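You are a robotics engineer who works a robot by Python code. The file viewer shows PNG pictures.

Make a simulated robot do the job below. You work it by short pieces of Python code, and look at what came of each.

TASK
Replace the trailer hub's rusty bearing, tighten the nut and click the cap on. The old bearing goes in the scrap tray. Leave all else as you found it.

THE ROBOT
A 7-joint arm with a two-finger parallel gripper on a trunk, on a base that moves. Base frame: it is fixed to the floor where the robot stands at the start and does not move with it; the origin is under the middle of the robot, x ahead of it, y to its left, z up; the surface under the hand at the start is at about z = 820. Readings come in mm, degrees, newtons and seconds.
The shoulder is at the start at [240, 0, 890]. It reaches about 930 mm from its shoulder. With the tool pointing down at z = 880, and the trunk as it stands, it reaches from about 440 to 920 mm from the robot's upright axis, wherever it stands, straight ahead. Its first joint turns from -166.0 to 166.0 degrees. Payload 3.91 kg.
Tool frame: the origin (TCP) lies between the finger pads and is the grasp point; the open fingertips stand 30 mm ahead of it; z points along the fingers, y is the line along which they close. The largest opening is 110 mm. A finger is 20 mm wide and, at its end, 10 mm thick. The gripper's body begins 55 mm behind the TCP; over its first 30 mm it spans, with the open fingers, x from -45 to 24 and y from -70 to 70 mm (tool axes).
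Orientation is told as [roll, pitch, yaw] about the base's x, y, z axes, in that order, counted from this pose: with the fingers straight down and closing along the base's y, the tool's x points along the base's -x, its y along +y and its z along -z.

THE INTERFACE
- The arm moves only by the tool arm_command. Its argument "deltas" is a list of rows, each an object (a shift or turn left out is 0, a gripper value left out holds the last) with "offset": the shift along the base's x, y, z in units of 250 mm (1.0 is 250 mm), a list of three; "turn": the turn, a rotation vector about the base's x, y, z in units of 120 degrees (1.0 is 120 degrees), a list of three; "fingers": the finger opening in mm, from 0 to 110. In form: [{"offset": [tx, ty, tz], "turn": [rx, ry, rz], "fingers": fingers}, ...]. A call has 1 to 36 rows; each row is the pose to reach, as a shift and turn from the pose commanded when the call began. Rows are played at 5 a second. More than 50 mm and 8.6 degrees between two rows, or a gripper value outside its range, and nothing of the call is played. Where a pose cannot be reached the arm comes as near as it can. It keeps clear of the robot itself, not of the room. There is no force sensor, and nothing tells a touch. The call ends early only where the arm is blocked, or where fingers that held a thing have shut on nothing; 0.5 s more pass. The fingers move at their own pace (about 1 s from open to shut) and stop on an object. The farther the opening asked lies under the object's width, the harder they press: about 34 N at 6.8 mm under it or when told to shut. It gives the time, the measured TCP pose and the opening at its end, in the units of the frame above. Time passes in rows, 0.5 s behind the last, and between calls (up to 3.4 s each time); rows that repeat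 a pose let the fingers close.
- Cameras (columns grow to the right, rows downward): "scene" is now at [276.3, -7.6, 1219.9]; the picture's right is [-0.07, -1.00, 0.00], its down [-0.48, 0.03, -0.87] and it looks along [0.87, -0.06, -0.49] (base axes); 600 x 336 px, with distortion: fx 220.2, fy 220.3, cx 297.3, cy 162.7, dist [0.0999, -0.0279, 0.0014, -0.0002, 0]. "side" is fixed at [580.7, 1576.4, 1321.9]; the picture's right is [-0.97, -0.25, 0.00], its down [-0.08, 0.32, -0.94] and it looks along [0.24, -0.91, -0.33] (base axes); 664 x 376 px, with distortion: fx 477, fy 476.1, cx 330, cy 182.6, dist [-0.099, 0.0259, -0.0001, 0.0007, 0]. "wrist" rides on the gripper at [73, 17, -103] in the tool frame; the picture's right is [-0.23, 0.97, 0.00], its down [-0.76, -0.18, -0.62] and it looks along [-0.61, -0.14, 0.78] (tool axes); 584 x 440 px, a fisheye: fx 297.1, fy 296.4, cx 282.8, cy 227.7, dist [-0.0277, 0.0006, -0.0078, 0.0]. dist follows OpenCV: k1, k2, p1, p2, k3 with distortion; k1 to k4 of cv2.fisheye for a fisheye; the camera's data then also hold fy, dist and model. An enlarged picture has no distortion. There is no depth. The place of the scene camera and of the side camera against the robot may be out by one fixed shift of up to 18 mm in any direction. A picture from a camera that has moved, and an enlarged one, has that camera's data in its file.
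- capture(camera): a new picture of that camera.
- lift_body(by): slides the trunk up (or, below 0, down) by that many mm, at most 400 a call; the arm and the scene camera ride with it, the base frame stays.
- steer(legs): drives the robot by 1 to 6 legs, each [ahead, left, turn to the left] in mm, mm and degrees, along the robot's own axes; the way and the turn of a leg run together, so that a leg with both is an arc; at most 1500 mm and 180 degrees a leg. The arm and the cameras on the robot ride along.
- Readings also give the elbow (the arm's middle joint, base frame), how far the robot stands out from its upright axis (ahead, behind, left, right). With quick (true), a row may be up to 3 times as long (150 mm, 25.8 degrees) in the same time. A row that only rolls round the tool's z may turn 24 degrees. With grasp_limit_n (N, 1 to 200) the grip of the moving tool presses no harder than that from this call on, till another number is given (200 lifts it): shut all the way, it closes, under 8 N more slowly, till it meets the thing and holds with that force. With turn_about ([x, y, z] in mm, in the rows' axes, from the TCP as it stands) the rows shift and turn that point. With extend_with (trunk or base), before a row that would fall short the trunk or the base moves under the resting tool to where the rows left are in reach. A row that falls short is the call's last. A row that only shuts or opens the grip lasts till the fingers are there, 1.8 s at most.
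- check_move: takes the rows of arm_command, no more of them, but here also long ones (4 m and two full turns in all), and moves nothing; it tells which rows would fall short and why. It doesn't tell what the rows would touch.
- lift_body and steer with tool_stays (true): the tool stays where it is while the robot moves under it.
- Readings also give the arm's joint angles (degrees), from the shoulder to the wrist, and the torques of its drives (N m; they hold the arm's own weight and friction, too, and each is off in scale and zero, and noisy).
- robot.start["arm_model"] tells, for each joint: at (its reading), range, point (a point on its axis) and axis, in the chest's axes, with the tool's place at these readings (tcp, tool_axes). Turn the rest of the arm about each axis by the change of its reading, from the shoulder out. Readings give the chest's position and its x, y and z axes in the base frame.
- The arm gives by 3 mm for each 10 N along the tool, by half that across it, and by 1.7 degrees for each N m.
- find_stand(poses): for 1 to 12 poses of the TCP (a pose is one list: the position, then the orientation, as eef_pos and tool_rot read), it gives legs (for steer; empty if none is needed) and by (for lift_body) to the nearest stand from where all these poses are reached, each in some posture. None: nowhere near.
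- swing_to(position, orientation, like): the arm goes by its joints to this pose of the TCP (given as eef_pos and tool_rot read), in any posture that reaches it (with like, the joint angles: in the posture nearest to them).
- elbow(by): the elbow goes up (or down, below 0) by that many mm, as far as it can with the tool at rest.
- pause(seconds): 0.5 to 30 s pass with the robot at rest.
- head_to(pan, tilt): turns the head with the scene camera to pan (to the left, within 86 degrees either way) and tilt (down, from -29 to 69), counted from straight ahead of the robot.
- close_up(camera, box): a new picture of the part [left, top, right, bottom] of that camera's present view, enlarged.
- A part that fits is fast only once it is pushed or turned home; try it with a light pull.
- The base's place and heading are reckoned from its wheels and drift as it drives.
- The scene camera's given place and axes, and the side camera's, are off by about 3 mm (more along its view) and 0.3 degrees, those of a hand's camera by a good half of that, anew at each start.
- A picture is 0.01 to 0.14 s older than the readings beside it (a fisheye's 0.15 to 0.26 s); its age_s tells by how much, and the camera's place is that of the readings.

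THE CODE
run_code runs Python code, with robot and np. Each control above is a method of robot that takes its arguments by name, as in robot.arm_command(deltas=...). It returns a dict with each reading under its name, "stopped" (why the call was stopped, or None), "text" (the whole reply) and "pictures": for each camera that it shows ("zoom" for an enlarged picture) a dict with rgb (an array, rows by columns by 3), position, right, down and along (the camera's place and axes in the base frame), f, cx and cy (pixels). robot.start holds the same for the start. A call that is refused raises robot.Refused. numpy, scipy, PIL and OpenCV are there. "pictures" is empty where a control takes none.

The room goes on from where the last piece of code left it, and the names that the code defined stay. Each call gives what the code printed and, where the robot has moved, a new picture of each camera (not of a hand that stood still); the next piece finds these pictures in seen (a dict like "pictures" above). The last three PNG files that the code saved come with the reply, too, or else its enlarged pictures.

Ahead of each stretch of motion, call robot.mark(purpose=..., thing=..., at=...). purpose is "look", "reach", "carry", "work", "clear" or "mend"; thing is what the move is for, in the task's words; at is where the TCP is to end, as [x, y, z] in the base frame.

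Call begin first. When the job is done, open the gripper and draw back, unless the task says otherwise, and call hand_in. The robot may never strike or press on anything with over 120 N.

Request:
begin()

```text
The code runs in /workdir/runs/start0.
clock: 0.0
eef_pos: [536.5, 145.1, 1083.2]
tool_rot: [0.4, -0.2, 0.0]
width: 110.1
joint angles: [40.4, 123.8, -49.5, 100.3, -44.7, 115.2, -96.5]
joint torques: [-0.15, 11.89, 5.73, -6.32, 0.07, -0.05, -0.01]
elbow: [479.6, -166.2, 1113.3]
trunk travel left (down, up): [-405.0, 277.0]
robot x, y, heading: [1.4, 2.9, 0.0]
stands out: [581.0, 340.0, 340.0, 340.0]
chest position: [140.8, 1.1, 890.4]
chest axes: [[1.0, 0.0, 0.0], [0.0, 1.0, 0.0], [0.0, 0.0, 1.0]]
head pan, tilt: [-4.1, 29.0]
at 0 s; pictures: scene, wrist, side
```

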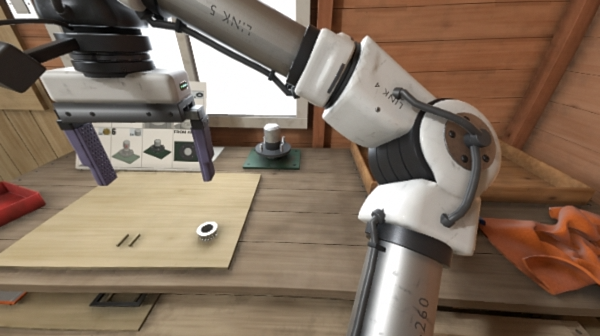

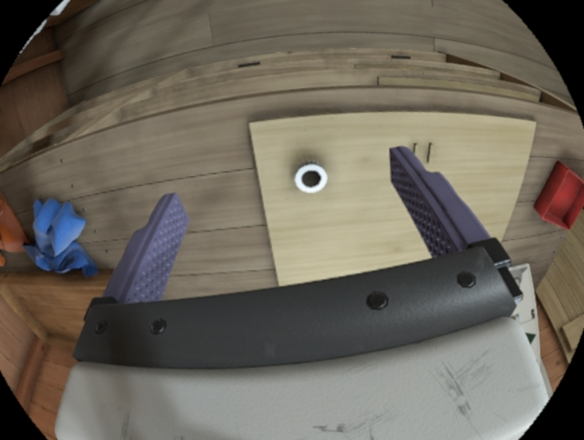

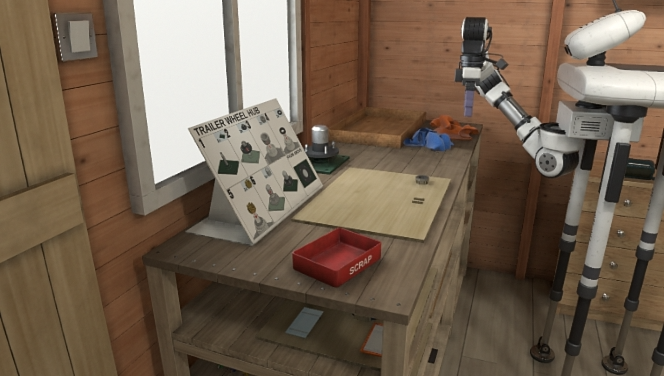

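```python
from PIL import Image
import cv2
print(robot.start.keys())
print(robot.start['arm_model'])
def save(p,name):
    Image.fromarray(p['rgb']).save(name)
r=robot.close_up(camera='side',box=[180,90,340,250]); z1=r['pictures']['zoom']; save(z1,'a.png'); print(r['text']); print({k:v for k,v in z1.items() if k!='rgb'}, z1['rgb'].shape)
r=robot.close_up(camera='scene',box=[235,110,315,180]); z2=r['pictures']['zoom']; save(z2,'b.png')
r=robot.close_up(camera='scene',box=[60,80,230,180]); z3=r['pictures']['zoom']; save(z3,'c.png')
```

```text
dict_keys(['stopped', 'text', 'clock', 'eef_pos', 'tool_rot', 'width', 'joint angles', 'joint torques', 'elbow', 'trunk travel left (down, up)', 'robot x, y, heading', 'stands out', 'chest position', 'chest axes', 'head pan, tilt', 'pictures', 'arm_model'])
{'at': [40.36, 123.76, -49.54, 100.27, -44.67, 115.16, -96.51], 'range': [[-164.0, 164.0], [-66.0, 124.0], [-147.0, 147.0], [2.0, 147.0], [-164.0, 164.0], [-115.0, 115.0], [-172.0, 172.0]], 'point': [[100.0, 0.0, 100.0], [100.0, 0.0, 0.0], [168.4, -58.2, 60.0], [335.7, -165.1, 219.1], [370.8, -75.5, 291.5], [395.6, 143.9, 397.2], [395.9, 144.4, 327.2]], 'axis': [[0.0, 0.0, -1.0], [-0.6477, -0.7619, 0.0], [0.6335, -0.5384, 0.5557], [-0.7424, -0.2206, 0.6325], [0.1015, 0.8963, 0.4318], [-0.9935, 0.1136, -0.0022], [0.003, 0.007, -1.0]], 'slides': [False, False, False, False, False, False, False], 'tcp': [396.3, 145.4, 192.2], 'tool_axes': [[-1.0, 0.0003, -0.003], [0.0003, 1.0, 0.007], [0.003, 0.007, -1.0]]}
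2.32 times; it has an f, cx and cy of its own
{'position': array([ 580.7, 1576.4, 1321.9]), 'right': array([-0.9674, -0.2534,  0.    ]), 'down': array([-0.0849,  0.3239, -0.9423]), 'along': array([ 0.2388, -0.9115, -0.3349]), 'f': 1106.2, 'cx': 496.6, 'cy': 218.2, 'age_s': 0.069} (377, 664, 3)
at 0 s; pictures: a.png, b.png, c.png
```

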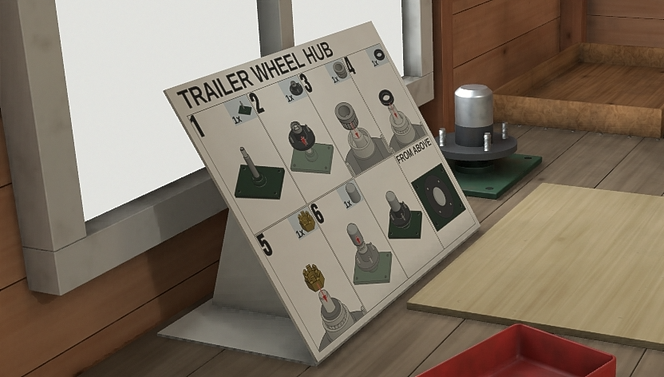

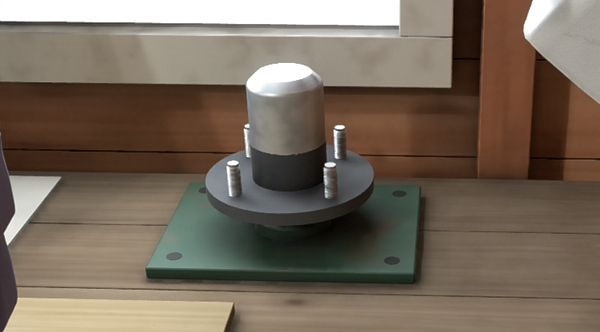

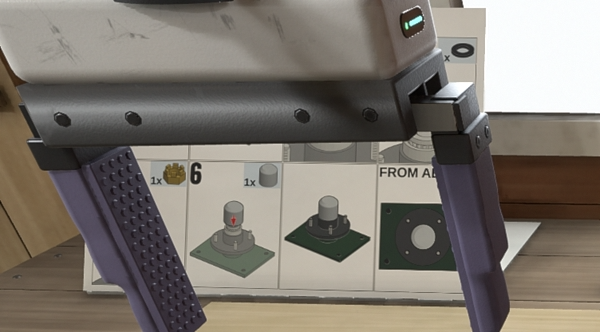

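```python
def zoom(cam,box,name,up=1):
    r=robot.close_up(camera=cam,box=box); z=r['pictures']['zoom']
    im=Image.fromarray(z['rgb'])
    if up!=1: im=im.resize((int(im.width*up),int(im.height*up)),Image.LANCZOS)
    im.save(name); return z
za=zoom('side',[215,100,315,170],'a.png',2)
zb=zoom('side',[225,165,325,245],'b.png',2)
zc=zoom('scene',[105,205,235,260],'c.png',2)
```

```text
at 0 s; pictures: a.png, b.png, c.png
```

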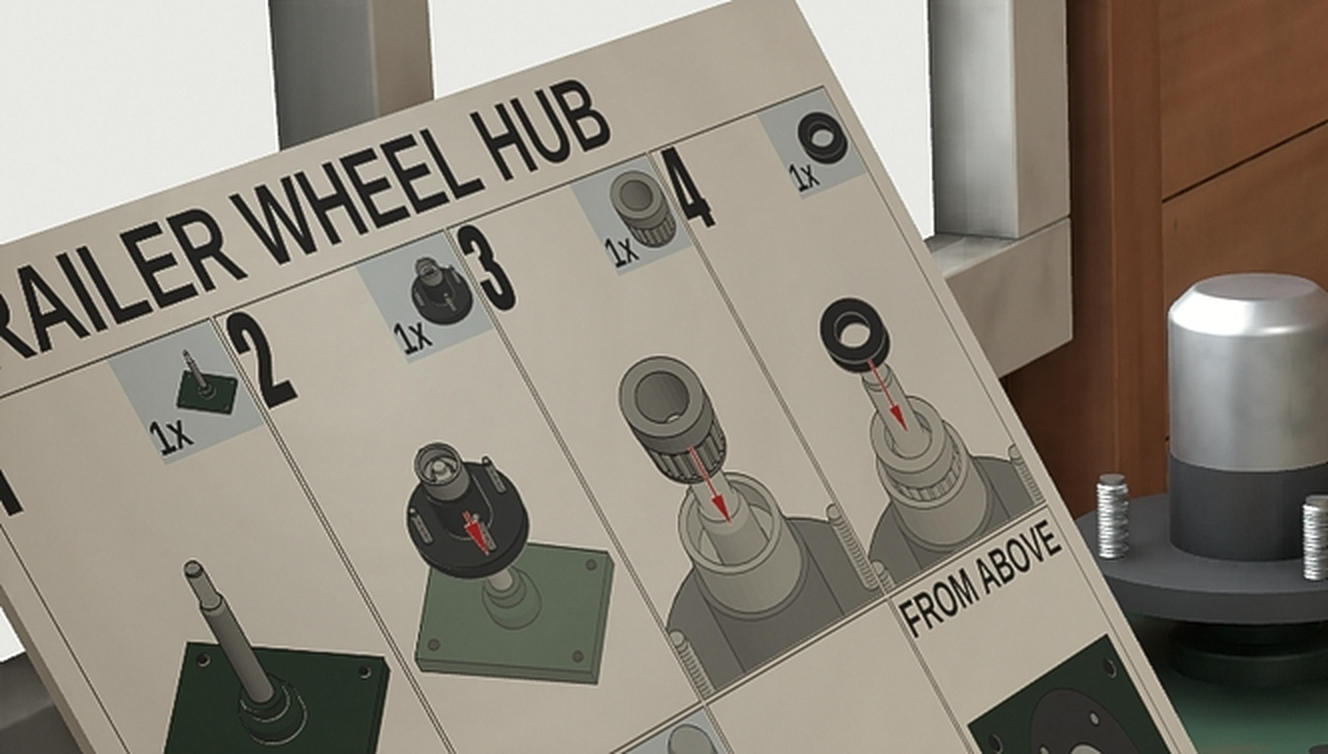

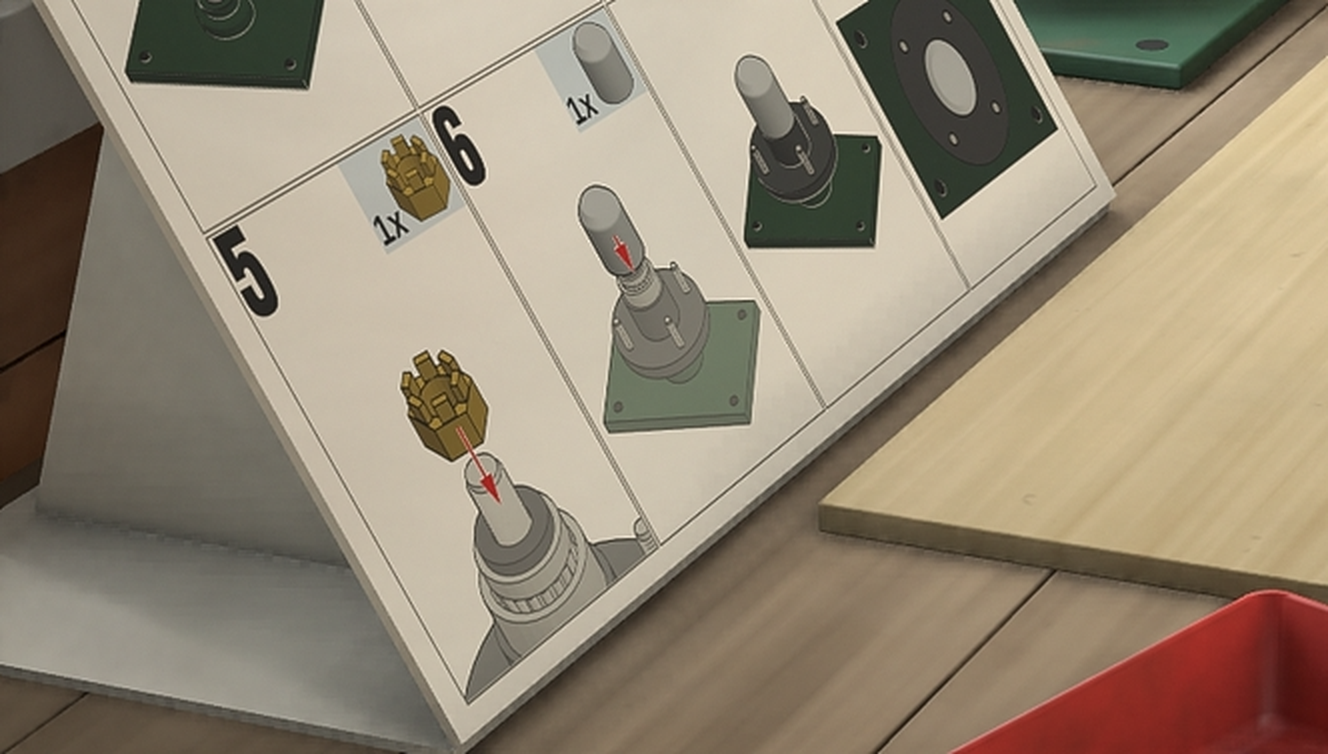

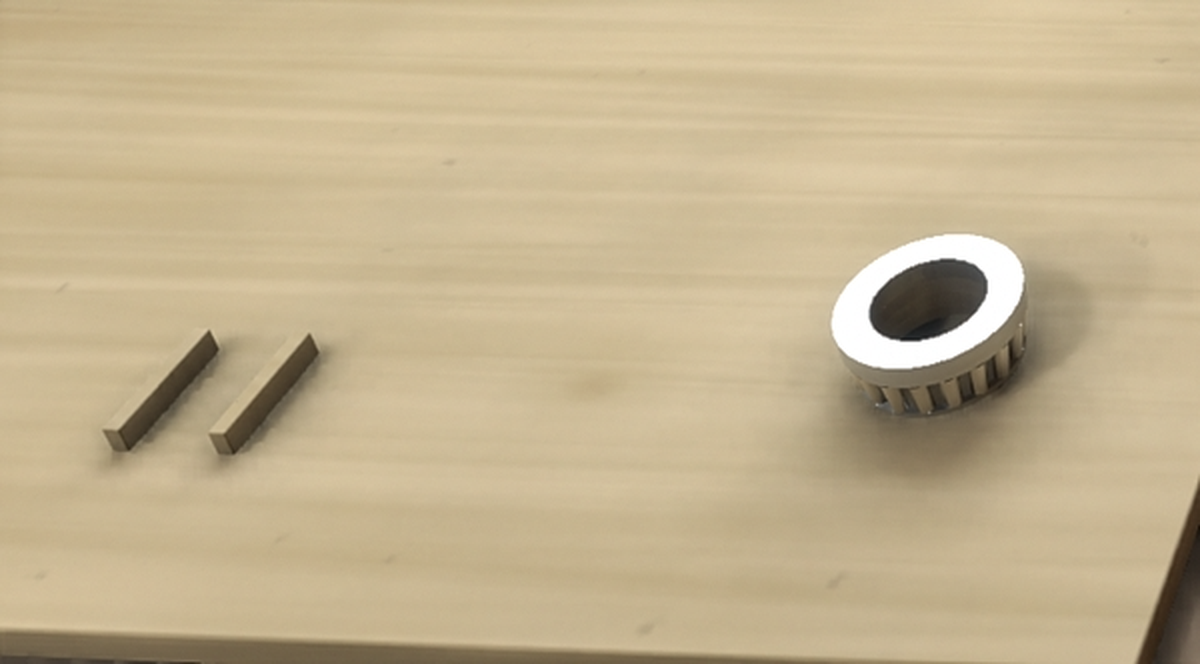

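```python
for k,p in robot.start['pictures'].items(): print(k,{a:b for a,b in p.items() if a!='rgb'})
def info(z): print({a:b for a,b in z.items() if a!='rgb'}, z['rgb'].shape)
zs1=zoom('side',[290,115,360,180],'a.png',2); info(zs1)
zw1=zoom('wrist',[275,145,345,210],'b.png',2); info(zw1)
zs2=zoom('side',[385,165,460,215],'c.png',2); info(zs2)
info(z2); info(zc)
```

```text
scene {'position': array([ 276.3,   -7.6, 1219.9]), 'right': array([-0.0713, -0.9975,  0.    ]), 'down': array([-0.4839,  0.0346, -0.8744]), 'along': array([ 0.8722, -0.0624, -0.4851]), 'f': 220.2, 'cx': 297.3, 'cy': 162.7, 'fy': 220.3, 'dist': array([ 0.0999, -0.0279,  0.0014, -0.0002,  0.    ]), 'model': 'radial', 'age_s': 0.031}
wrist {'position': array([ 462.9,  160.3, 1185.7]), 'right': array([0.2279, 0.9737, 0.0076]), 'down': array([ 0.7589, -0.1825,  0.6253]), 'along': array([ 0.6101, -0.1367, -0.7804]), 'f': 297.1, 'cx': 282.8, 'cy': 227.7, 'fy': 296.4, 'dist': array([-0.0277,  0.0006, -0.0078,  0.    ]), 'model': 'fisheye', 'age_s': 0.207}
side {'position': array([ 580.7, 1576.4, 1321.9]), 'right': array([-0.9674, -0.2534,  0.    ]), 'down': array([-0.0849,  0.3239, -0.9423]), 'along': array([ 0.2388, -0.9115, -0.3349]), 'f': 477.0, 'cx': 330.0, 'cy': 182.6, 'fy': 476.1, 'dist': array([-0.099 ,  0.0259, -0.0001,  0.0007,  0.    ]), 'model': 'radial', 'age_s': 0.069}
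{'position': array([ 580.7, 1576.4, 1321.9]), 'right': array([-0.9674, -0.2534,  0.    ]), 'down': array([-0.0849,  0.3239, -0.9423]), 'along': array([ 0.2388, -0.9115, -0.3349]), 'f': 2754.2, 'cx': 360.9, 'cy': 391.9, 'age_s': 0.069} (377, 664, 3)
{'position': array([ 462.9,  160.3, 1185.7]), 'right': array([0.2279, 0.9737, 0.0076]), 'down': array([ 0.7589, -0.1825,  0.6253]), 'along': array([ 0.6101, -0.1367, -0.7804]), 'f': 2178.6, 'cx': 82.5, 'cy': 675.4, 'age_s': 0.207} (584, 584, 3)
{'position': array([ 580.7, 1576.4, 1321.9]), 'right': array([-0.9674, -0.2534,  0.    ]), 'down': array([-0.0849,  0.3239, -0.9423]), 'along': array([ 0.2388, -0.9115, -0.3349]), 'f': 3564.6, 'cx': -363.1, 'cy': 132.5, 'age_s': 0.069} (377, 664, 3)
{'position': array([ 276.3,   -7.6, 1219.9]), 'right': array([-0.0713, -0.9975,  0.    ]), 'down': array([-0.4839,  0.0346, -0.8744]), 'along': array([ 0.8722, -0.0624, -0.4851]), 'f': 1048.7, 'cx': 405.0, 'cy': 249.6, 'age_s': 0.031} (332, 600, 3)
{'position': array([ 276.3,   -7.6, 1219.9]), 'right': array([-0.0713, -0.9975,  0.    ]), 'down': array([-0.4839,  0.0346, -0.8744]), 'along': array([ 0.8722, -0.0624, -0.4851]), 'f': 1091.9, 'cx': 901.1, 'cy': -167.7, 'age_s': 0.031} (332, 600, 3)
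at 0 s; pictures: a.png, b.png, c.png
```

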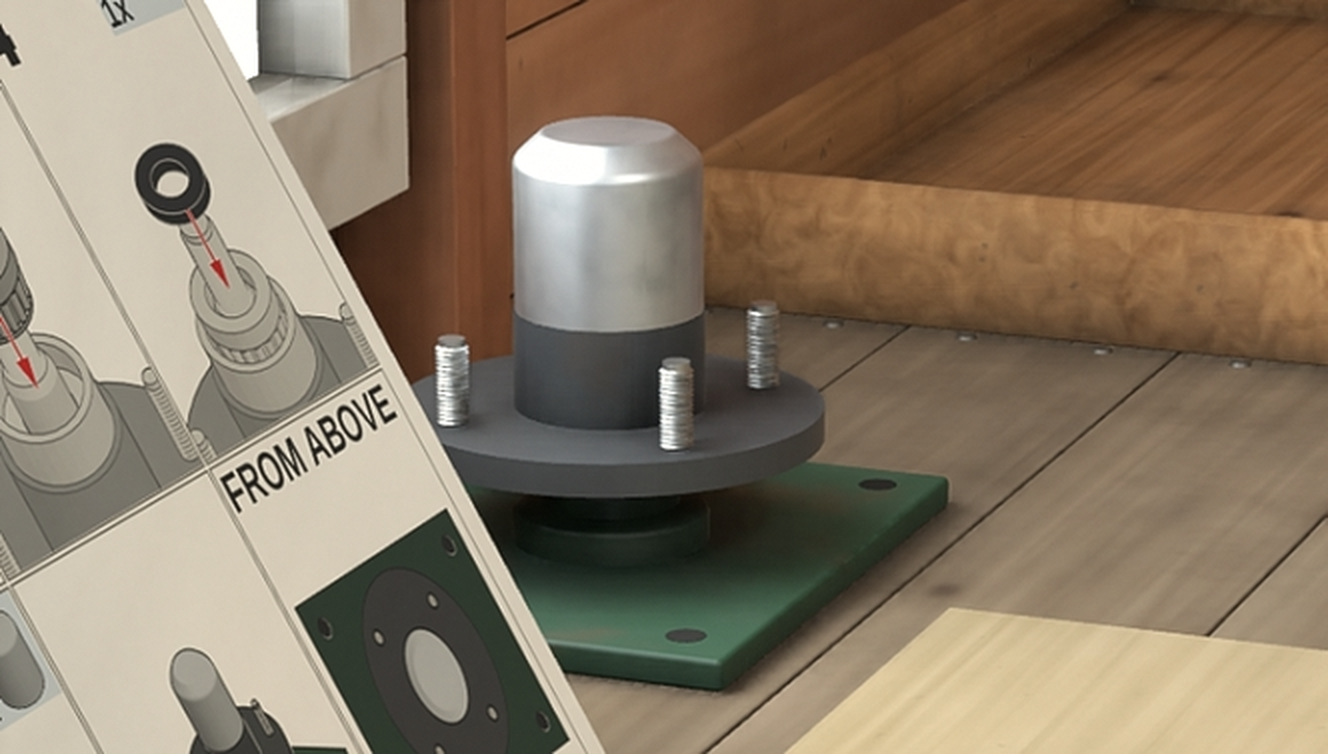

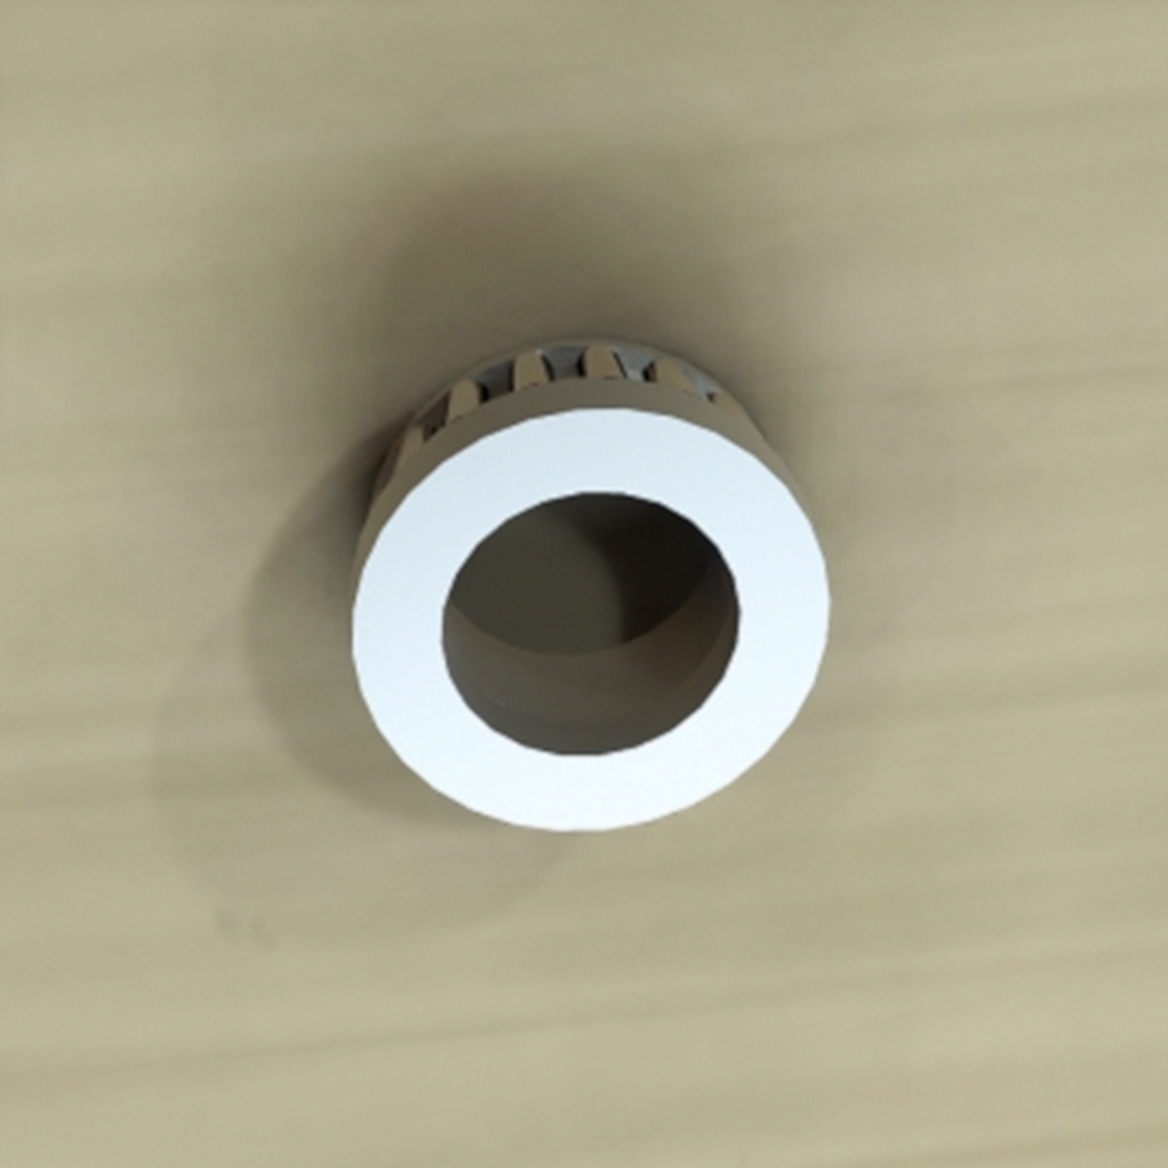

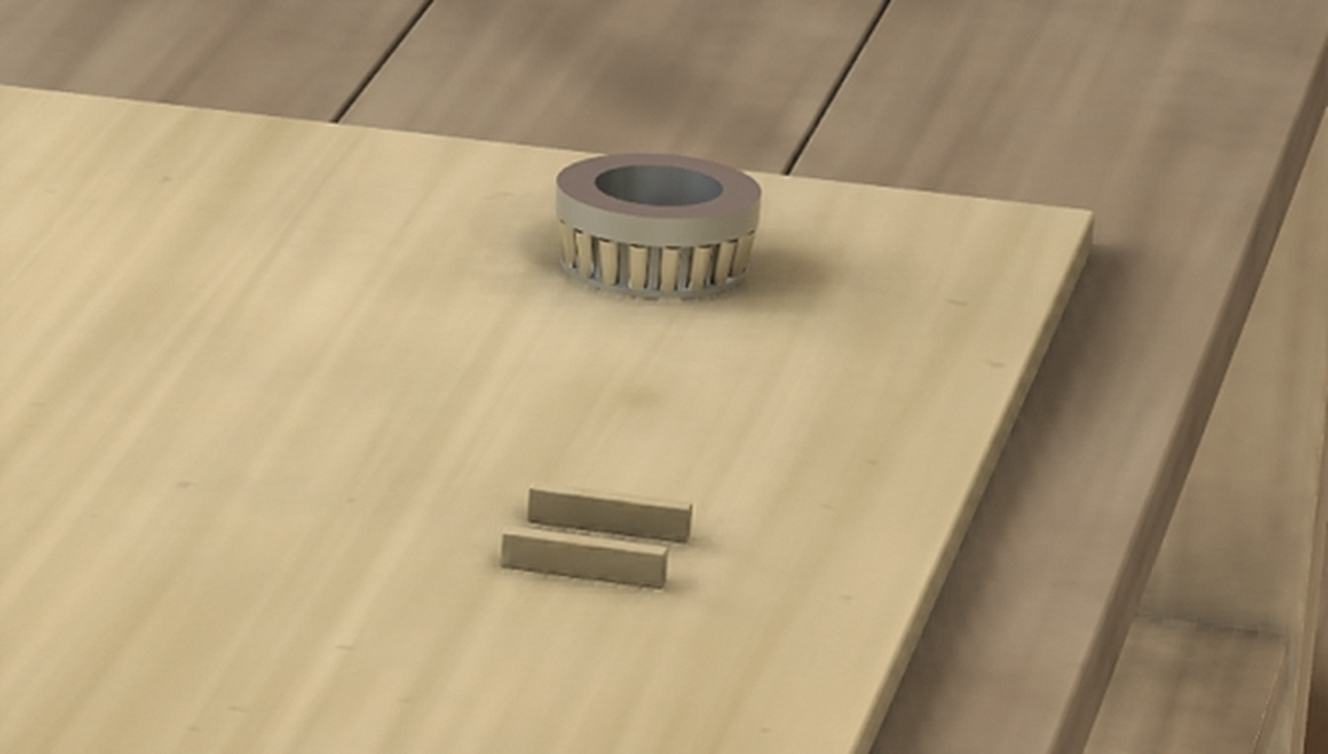

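```python
def ray(p,u,v,up=1):
    if up!=1: u=(u+0.5)/up-0.5; v=(v+0.5)/up-0.5
    if 'model' in p:
        K=np.array([[p['f'],0,p['cx']],[0,p['fy'],p['cy']],[0,0,1.]])
        pt=np.array([[[u,v]]],float)
        if p['model']=='fisheye': x,y=cv2.fisheye.undistortPoints(pt,K,np.array(p['dist'],float))[0,0]
        else: x,y=cv2.undistortPoints(pt,K,np.array(p['dist'],float))[0,0]
    else: x=(u-p['cx'])/p['f']; y=(v-p['cy'])/p['f']
    d=x*np.array(p['right'])+y*np.array(p['down'])+np.array(p['along'])
    return np.array(p['position'],float), d/np.linalg.norm(d)
def proj(p,P,up=1):
    P=np.atleast_2d(np.array(P,float))-np.array(p['position'])
    M=np.array([p['right'],p['down'],p['along']]).T
    c=np.linalg.solve(M,P.T).T
    if 'model' in p:
        K=np.array([[p['f'],0,p['cx']],[0,p['fy'],p['cy']],[0,0,1.]])
        if p['model']=='fisheye': uv=cv2.fisheye.projectPoints(c[None].copy(),np.zeros(3),np.zeros(3),K,np.array(p['dist'],float))[0][0]
        else: uv=cv2.projectPoints(c.copy(),np.zeros(3),np.zeros(3),K,np.array(p['dist'],float))[0][:,0]
    else: uv=np.stack([p['cx']+p['f']*c[:,0]/c[:,2],p['cy']+p['f']*c[:,1]/c[:,2]],1)
    return (uv+0.5)*up-0.5
def tri(*rays):
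    A=np.zeros((3,3));b=np.zeros(3)
    for o,d in rays:
        M=np.eye(3)-np.outer(d,d);A+=M;b+=M@o
    P=np.linalg.solve(A,b)
    return P,[round(float(np.linalg.norm(np.cross(P-o,d))),1) for o,d in rays]
def onz(r,z):
    o,d=r; return o+d*(z-o[2])/d[2]
np.set_printoptions(precision=2,suppress=True,linewidth=150)
S=robot.start['pictures']
print('bearing top', tri(ray(zc,928,300,2),ray(zs2,659,185,2)), tri(ray(zw1,591,621,2),ray(zs2,659,185,2)), tri(ray(zc,928,300,2),ray(zw1,591,621,2)))
print('cap top', tri(ray(z2,285,72),ray(zs1,608,132,2)))
print('board near right', tri(ray(S['wrist'],249.5,122),ray(zs2,1092,211,2)), tri(ray(S['scene'],228,267),ray(zs2,1092,211,2)))
print('board far right', tri(ray(z2,234,303),ray(zs1,950,609,2)))
print('rail1 near', tri(ray(zc,217,435,2),ray(zs2,691,504,2)),'far',tri(ray(zc,303,333,2),ray(zs2,530,487,2)))
print('rail2 near', tri(ray(zc,111,431,2),ray(zs2,667,550,2)),'far',tri(ray(zc,202,330,2),ray(zs2,503,532,2)))
for n,(u,v) in dict(a=(292,254),b=(340,228),c=(381,242),d=(337,271)).items(): print(n,onz(ray(S['side'],u,v),860))
```

```text
bearing top (array([657.06, 166.73, 848.48]), [0.8, 0.8]) (array([657.37, 156.09, 844.52]), [0.3, 0.3]) (array([643.79, 157.91, 865.06]), [2.5, 2.5])
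cap top (array([1021.91,   28.15,  957.26]), [1.4, 1.4])
board near right (array([569.15,  95.32, 825.71]), [0.7, 0.7]) (array([570.53, 106.03, 830.02]), [0.8, 0.8])
board far right (array([907.42,  67.6 , 829.48]), [1.2, 1.2])
rail1 near (array([639.  , 317.42, 837.18]), [0.5, 0.5]) far (array([668.97, 314.59, 836.7 ]), [0.7, 0.7])
rail2 near (array([641.71, 341.44, 837.12]), [0.7, 0.7]) far (array([671.68, 338.64, 836.63]), [0.7, 0.7])
a [874.67 759.93 860.  ]
b [809.46 613.22 860.  ]
c [707.71 660.14 860.  ]
d [769.6  802.86 860.  ]
at 0 s; pictures: none, as the robot has not moved
```

```python
zb1=zoom('side',[400,150,664,376],'a.png',2)
zg1=zoom('side',[440,60,500,125],'b.png',2)
zg2=zoom('scene',[50,100,230,200],'c.png',2)
r=robot.find_stand(poses=[[1022,18,960,0,0,0],[1022,18,1040,0,0,0],[657,156,860,0,0,0],[655,318,860,0,0,0],[790,700,900,0,0,0]]); print(r['text'])
```

```text
legs: [[150.0, 225.0, 0.0]]
by: 200.0
at 0 s; pictures: scene, wrist, side, a.png, b.png, c.png
```

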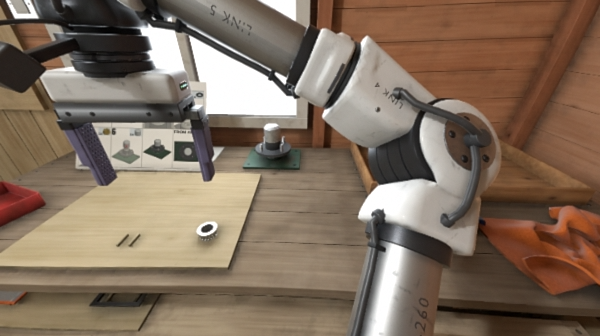

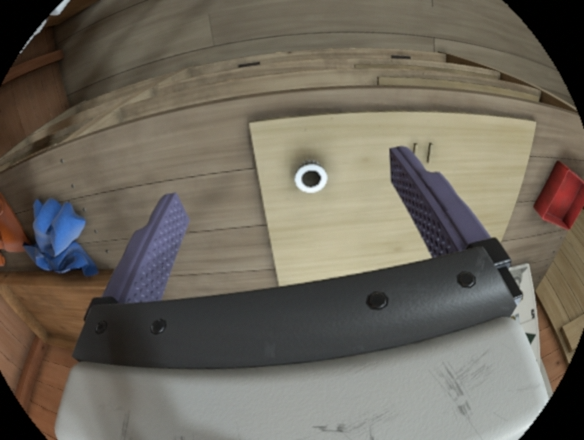

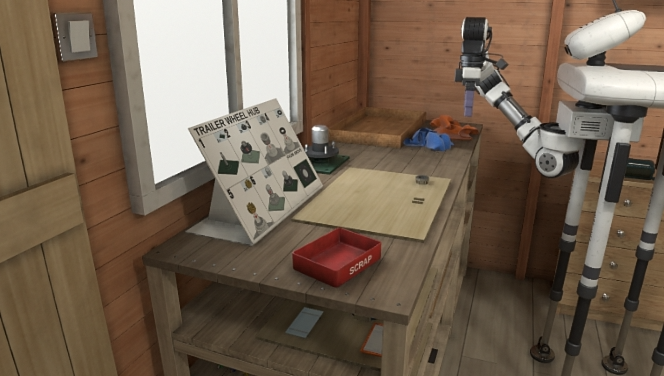

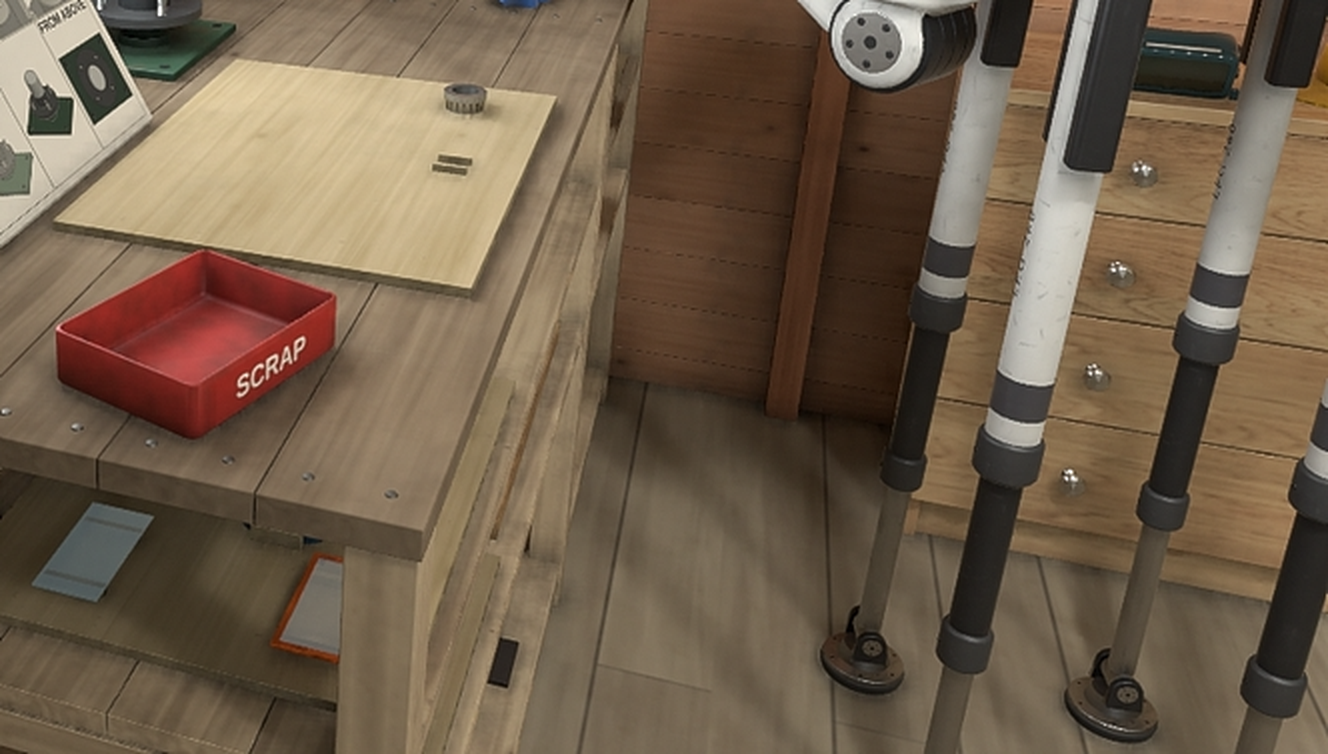

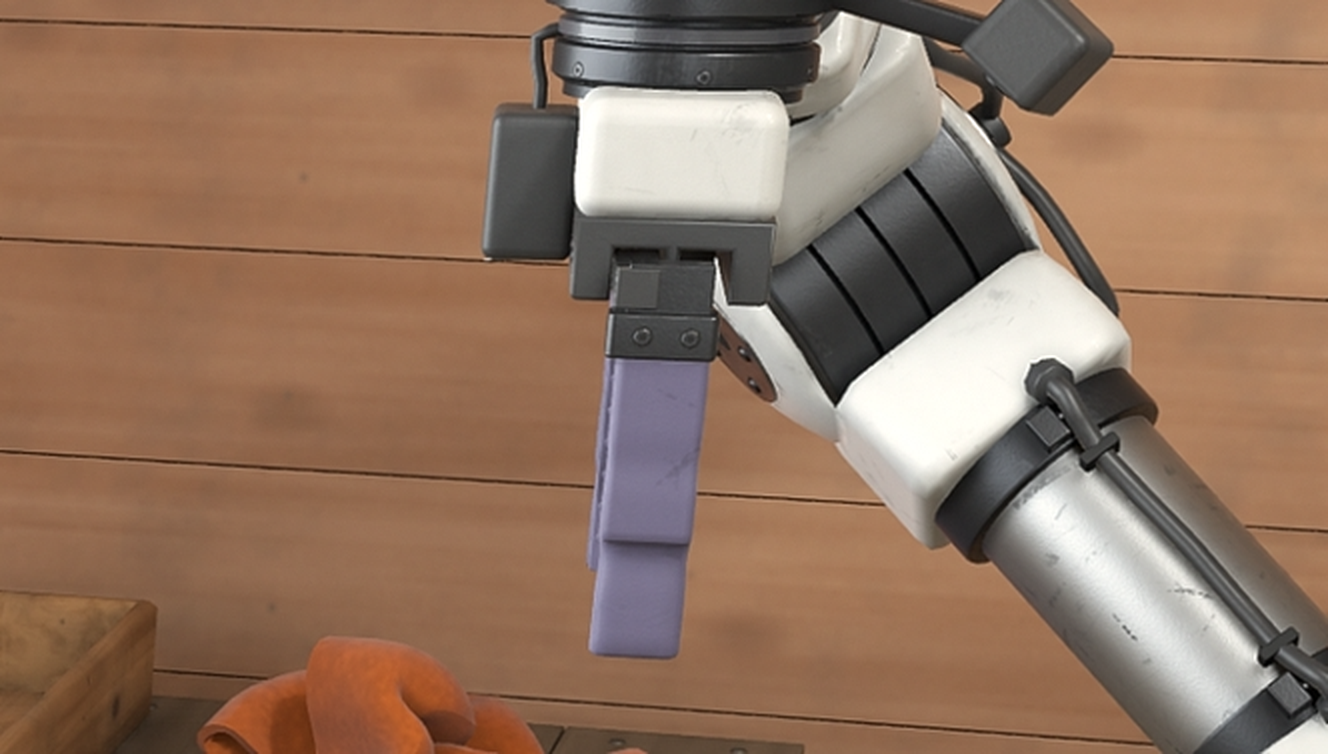

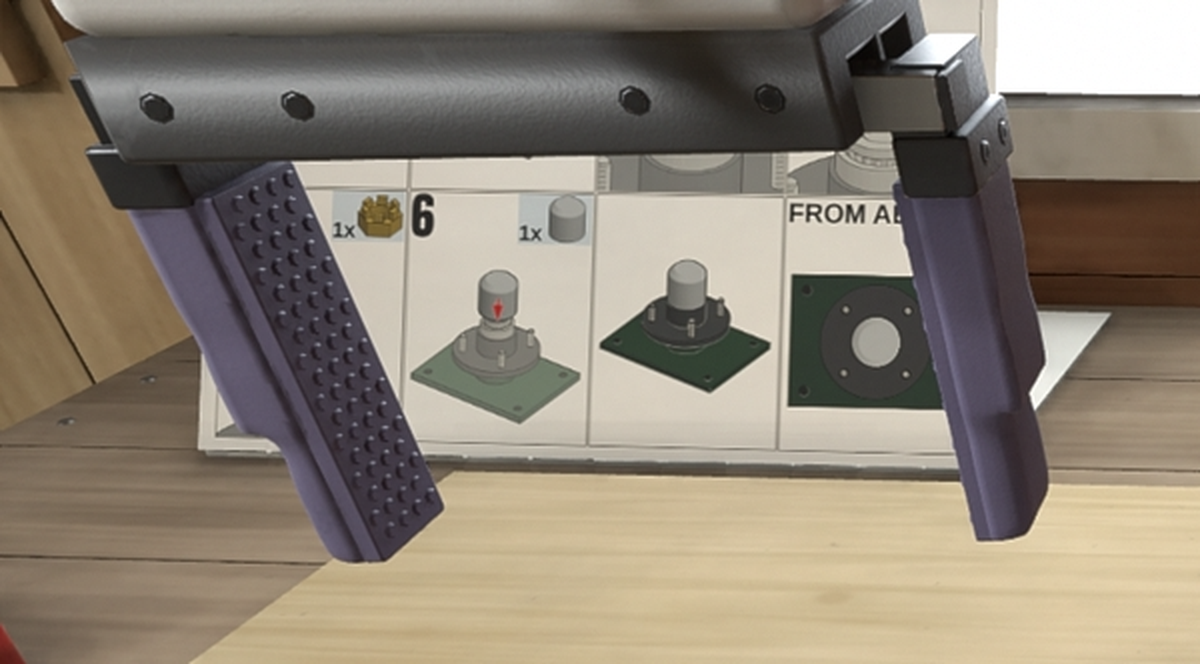

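```python
from scipy.spatial.transform import Rotation as Ro
from scipy.optimize import least_squares
AM=robot.start['arm_model']
R0=np.diag([-1.,1,-1])
def Rtool(rpy): return Ro.from_euler('xyz',rpy,degrees=True).as_matrix()@R0
def fk(q,chest):
    R=np.eye(3);t=np.zeros(3);pts=[];axs=[]
    for i in range(7):
        a=np.array(AM['axis'][i]);a=a/np.linalg.norm(a);p=np.array(AM['point'][i])
        pts.append(R@p+t+chest);axs.append(R@a)
        Ri=Ro.from_rotvec(a*np.radians(q[i]-AM['at'][i])).as_matrix()
        t=R@(p-Ri@p)+t;R=R@Ri
    return R@np.array(AM['tcp'])+t+chest, R@np.array(AM['tool_axes']).T, np.array(pts),np.array(axs)
lo=np.array(AM['range'])[:,0];hi=np.array(AM['range'])[:,1]
def ik(P,rpy,chest,q0):
    Rt=Rtool(rpy)
    def f(q):
        p,R,_,_=fk(q,chest)
        return np.r_[p-P,300*Ro.from_matrix(R@Rt.T).as_rotvec(),0.01*(q-q0)]
    s=least_squares(f,np.clip(q0,lo+.1,hi-.1),bounds=(lo,hi))
    return s.x,np.linalg.norm(s.fun[:6])
# bench edge
for uv in [(420,532),(618,30)]: print('edge',onz(ray(zb1,*uv,2),823))
for uv in [(100,122),(250,91),(400,86),(500,97)]: print('edge w',onz(ray(S['wrist'],*uv),820))
for uv in [(205,250),(335,292),(195,385),(57,325)]: print('tray',onz(ray(zb1,*uv,2),862))
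for uv in [(335,345),(195,438),(58,378)]: print('tray b',onz(ray(zb1,*uv,2),823))
for uv in [(232,60),(556,96),(472,290),(54,222)]: print('board',onz(ray(zb1,*uv,2),829.5))
T0=np.array(robot.start['eef_pos']);Rs=Rtool(robot.start['tool_rot'])
for c in [(10,55,30),(-10,55,30),(10,-55,30),(10,65,30),(-10,65,30)]:
    P=T0+Rs@np.array(c); print(c,P,proj(zg2,P,2),proj(zg1,P,2))
q0=np.array(robot.start['joint angles'])
for st in [(150,225,200),(170,180,200),(170,180,270),(170,150,150)]:
    ch=np.array(robot.start['chest position'])+st
    print(st); q=q0
    for P in [[1022,18,1040],[1022,18,930],[657,156,860],[655,318,860],[790,690,900],[820,200,860]]:
        q,e=ik(np.array(P,float),[0,0,0],ch,q); print('  ',P,q.round(0),round(e,1),fk(q,ch)[2][3].round(0))
```

```text
edge [627.43 862.5  823.  ]
edge [ 505.71 -172.63  823.  ]
edge w [ 497.69 -114.48  820.  ]
edge w [529.97 106.19 820.  ]
edge w [557.45 294.77 820.  ]
edge w [580.99 467.75 820.  ]
tray [809.47 616.74 862.  ]
tray [708.04 659.79 862.  ]
tray [770.26 804.55 862.  ]
tray [875.61 752.91 862.  ]
tray b [706.23 662.3  823.  ]
tray b [770.95 801.04 823.  ]
tray b [875.9  753.19 823.  ]
board [910.81  72.77 829.5 ]
board [570.6  106.01 829.5 ]
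board [620.69 566.43 829.5 ]
board [956.12 528.04 829.5 ]
(10, 55, 30) [ 526.6   200.31 1053.55] [[429.37 580.05]] [[684.53 648.04]]
(-10, 55, 30) [ 546.6   200.31 1053.62] [[489.4  523.07]] [[601.12 643.66]]
(10, -55, 30) [ 526.61   90.31 1052.78] [[1013.05  560.17]] [[675.5  570.54]]
(10, 65, 30) [ 526.6   210.31 1053.62] [[374.84 581.91]] [[685.42 655.67]]
(-10, 65, 30) [ 546.6   210.31 1053.69] [[438.13 524.7 ]] [[601.43 651.23]]
(150, 225, 200)
   [1022, 18, 1040] [  44.   99.  -79.   51.  -90.  104. -172.] 1.6 [ 671.    6. 1155.]
   [1022, 18, 930] [  47.   90.  -83.   57.  -94.   96. -170.] 0.0 [ 663.  -11. 1097.]
   [657, 156, 860] [  88.   83.  -93.  146.  -97.   94. -122.] 0.0 [ 436. -130. 1043.]
   [655, 318, 860] [ 54.  80. -92. 146. -98.  97. -89.] 0.0 [ 627.  -41. 1027.]
   [790, 690, 900] [-12.  88. -85.  76. -93.  94. -93.] 0.0 [ 736.  333. 1080.]
   [820, 200, 860] [  63.   86.  -91.  118.  -95.   91. -125.] 0.0 [ 587.  -77. 1062.]
(170, 180, 200)
   [1022, 18, 1040] [  47.  102.  -84.   63.  -82.  101. -163.] 0.0 [ 675.  -52. 1172.]
   [1022, 18, 930] [  49.   94.  -89.   69.  -87.   92. -161.] 0.0 [ 671.  -68. 1117.]
   [657, 156, 860] [  80.   77.  -92.  147.  -97.  100. -113.] 19.4 [ 506. -159. 1011.]
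   [655, 318, 860] [ 44.  75. -91. 145. -99. 102. -80.] 0.0 [684. -36. 996.]
   [790, 690, 900] [-19.  86. -82.  69. -96.  96. -93.] 0.0 [ 738.  333. 1073.]
   [820, 200, 860] [  59.   83.  -90.  122.  -96.   94. -117.] 0.0 [ 627. -105. 1045.]
(170, 180, 270)
   [1022, 18, 1040] [  49.   98.  -88.   67.  -84.   95. -161.] 0.0 [ 672.  -65. 1210.]
   [1022, 18, 930] [  49.   89.  -93.   69.  -89.   87. -160.] 0.0 [ 672.  -69. 1155.]
   [657, 156, 860] [  82.   80. -109.  147. -111.   89. -113.] 5.9 [ 494. -163. 1086.]
   [655, 318, 860] [  47.   70. -104.  143. -113.   98.  -83.] 0.0 [ 663.  -42. 1029.]
   [790, 690, 900] [ -19.   81.  -85.   68. -101.   91.  -93.] 0.0 [ 735.  333. 1105.]
   [820, 200, 860] [  58.   84. -102.  120. -101.   83. -117.] 0.0 [ 630. -103. 1116.]
(170, 150, 150)
   [1022, 18, 1040] [  44.  106.  -82.   60.  -80.  105. -161.] 0.0 [ 684.  -62. 1145.]
   [1022, 18, 930] [  47.   98.  -86.   69.  -84.   96. -157.] 0.0 [ 679.  -87. 1091.]
   [657, 156, 860] [  72.   84.  -82.  147.  -85.  100. -104.] 20.5 [ 558. -178. 1004.]
   [655, 318, 860] [ 37.  86. -84. 143. -87.  97. -74.] 0.0 [ 720.  -35. 1019.]
   [790, 690, 900] [-25.  93. -85.  59. -90.  96. -96.] 0.0 [ 720.  337. 1065.]
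   [820, 200, 860] [  54.   86.  -84.  122.  -90.   97. -112.] 0.0 [ 652. -117. 1021.]
at 0 s; pictures: none, as the robot has not moved
```

```python
robot.mark(purpose='reach',thing='cap',at=[1022,18,950])
r=robot.lift_body(by=240,tool_stays=True); print(r['text'])
r=robot.steer(legs=[[150,220,0]]); print(r['text'])
last=r
```

```text
clock: 4.0
eef_pos: [536.5, 145.3, 1082.8]
tool_rot: [0.4, -0.2, 0.0]
width: 110.1
joint angles: [44.4, 107.4, -69.0, 130.5, -63.4, 93.4, -89.7]
joint torques: [0.26, 12.86, 6.51, -4.12, 0.07, -0.06, -0.09]
elbow: [506.3, -213.7, 1247.7]
trunk travel left (down, up): [-645.0, 37.0]
robot x, y, heading: [1.4, 2.9, 0.0]
stands out: [598.0, 340.0, 340.0, 340.0]
chest position: [139.6, 0.4, 1128.3]
chest axes: [[1.0, 0.0, 0.0], [0.0, 1.0, 0.0], [0.0, 0.0, 1.0]]
head pan, tilt: [-4.1, 29.0]
clock: 6.5
eef_pos: [686.6, 353.6, 1082.8]
tool_rot: [0.5, -0.2, -0.2]
width: 110.1
joint angles: [44.4, 107.4, -68.9, 130.5, -63.4, 93.4, -89.7]
joint torques: [-0.29, 12.35, 6.57, -4.45, 0.04, -0.05, 0.02]
elbow: [654.9, -4.2, 1250.9]
trunk travel left (down, up): [-643.0, 39.0]
robot x, y, heading: [148.1, 210.2, -0.2]
stands out: [598.0, 340.0, 340.0, 340.0]
chest position: [288.2, 209.6, 1128.0]
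chest axes: [[1.0, -0.0042, -0.0001], [0.0042, 1.0, -0.0002], [0.0001, 0.0002, 1.0]]
head pan, tilt: [-4.1, 29.0]
at 7 s; pictures: scene, wrist, side
```

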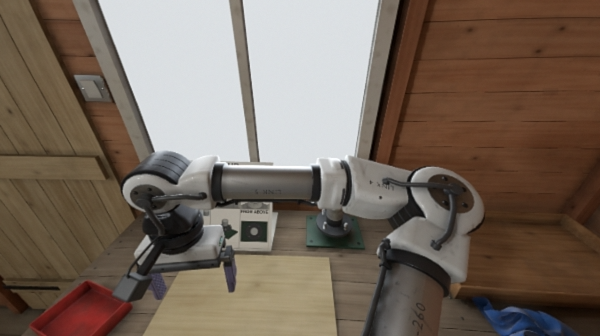

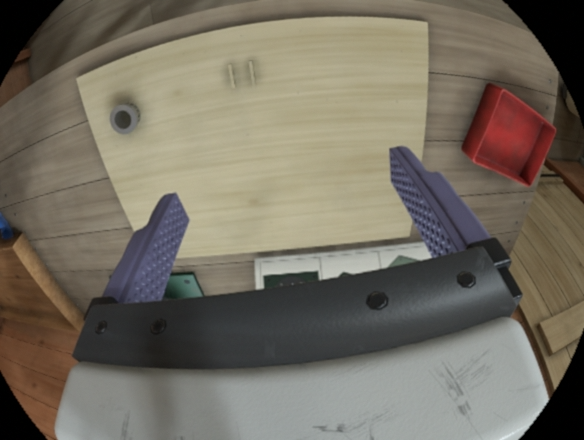

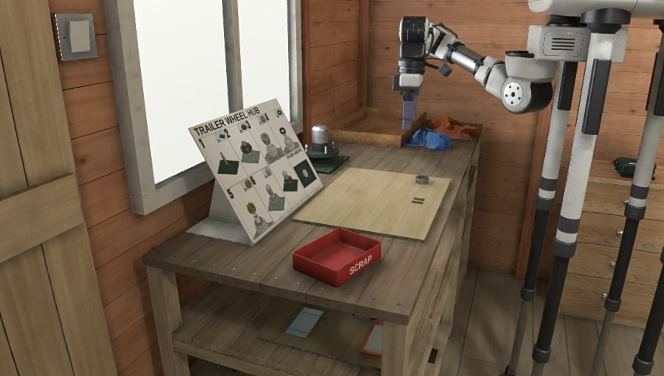

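```python
V1=dict(seen); pose1=(np.array(last['eef_pos']),np.array(last['tool_rot']))
for k in V1: info(V1[k])
w1b=zoom('wrist',[90,85,160,150],'a.png',2)
w1r=zoom('wrist',[205,40,275,105],'b.png',2)
s1g=zoom('side',[375,75,445,140],'c.png',2)
```

```text
{'position': array([ 425.1,  202.7, 1457.4]), 'right': array([-0.08, -1.  ,  0.  ]), 'down': array([-0.48,  0.04, -0.87]), 'along': array([ 0.87, -0.07, -0.49]), 'f': 220.2, 'cx': 297.3, 'cy': 162.7, 'fy': 220.3, 'dist': array([ 0.1 , -0.03,  0.  , -0.  ,  0.  ]), 'model': 'radial', 'age_s': 0.029} (336, 600, 3)
{'position': array([ 612.4,  370.5, 1185.9]), 'right': array([0.23, 0.97, 0.01]), 'down': array([ 0.76, -0.19,  0.62]), 'along': array([ 0.61, -0.14, -0.78]), 'f': 297.1, 'cx': 282.8, 'cy': 227.7, 'fy': 296.4, 'dist': array([-0.03,  0.  , -0.01,  0.  ]), 'model': 'fisheye', 'age_s': 0.205} (440, 584, 3)
{'position': array([ 580.8, 1576.4, 1321.9]), 'right': array([-0.97, -0.25,  0.  ]), 'down': array([-0.08,  0.32, -0.94]), 'along': array([ 0.24, -0.91, -0.33]), 'f': 477.0, 'cx': 330.0, 'cy': 182.6, 'fy': 476.1, 'dist': array([-0.1 ,  0.03, -0.  ,  0.  ,  0.  ]), 'model': 'radial', 'age_s': 0.101} (376, 664, 3)
at 7 s; pictures: a.png, b.png, c.png
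```

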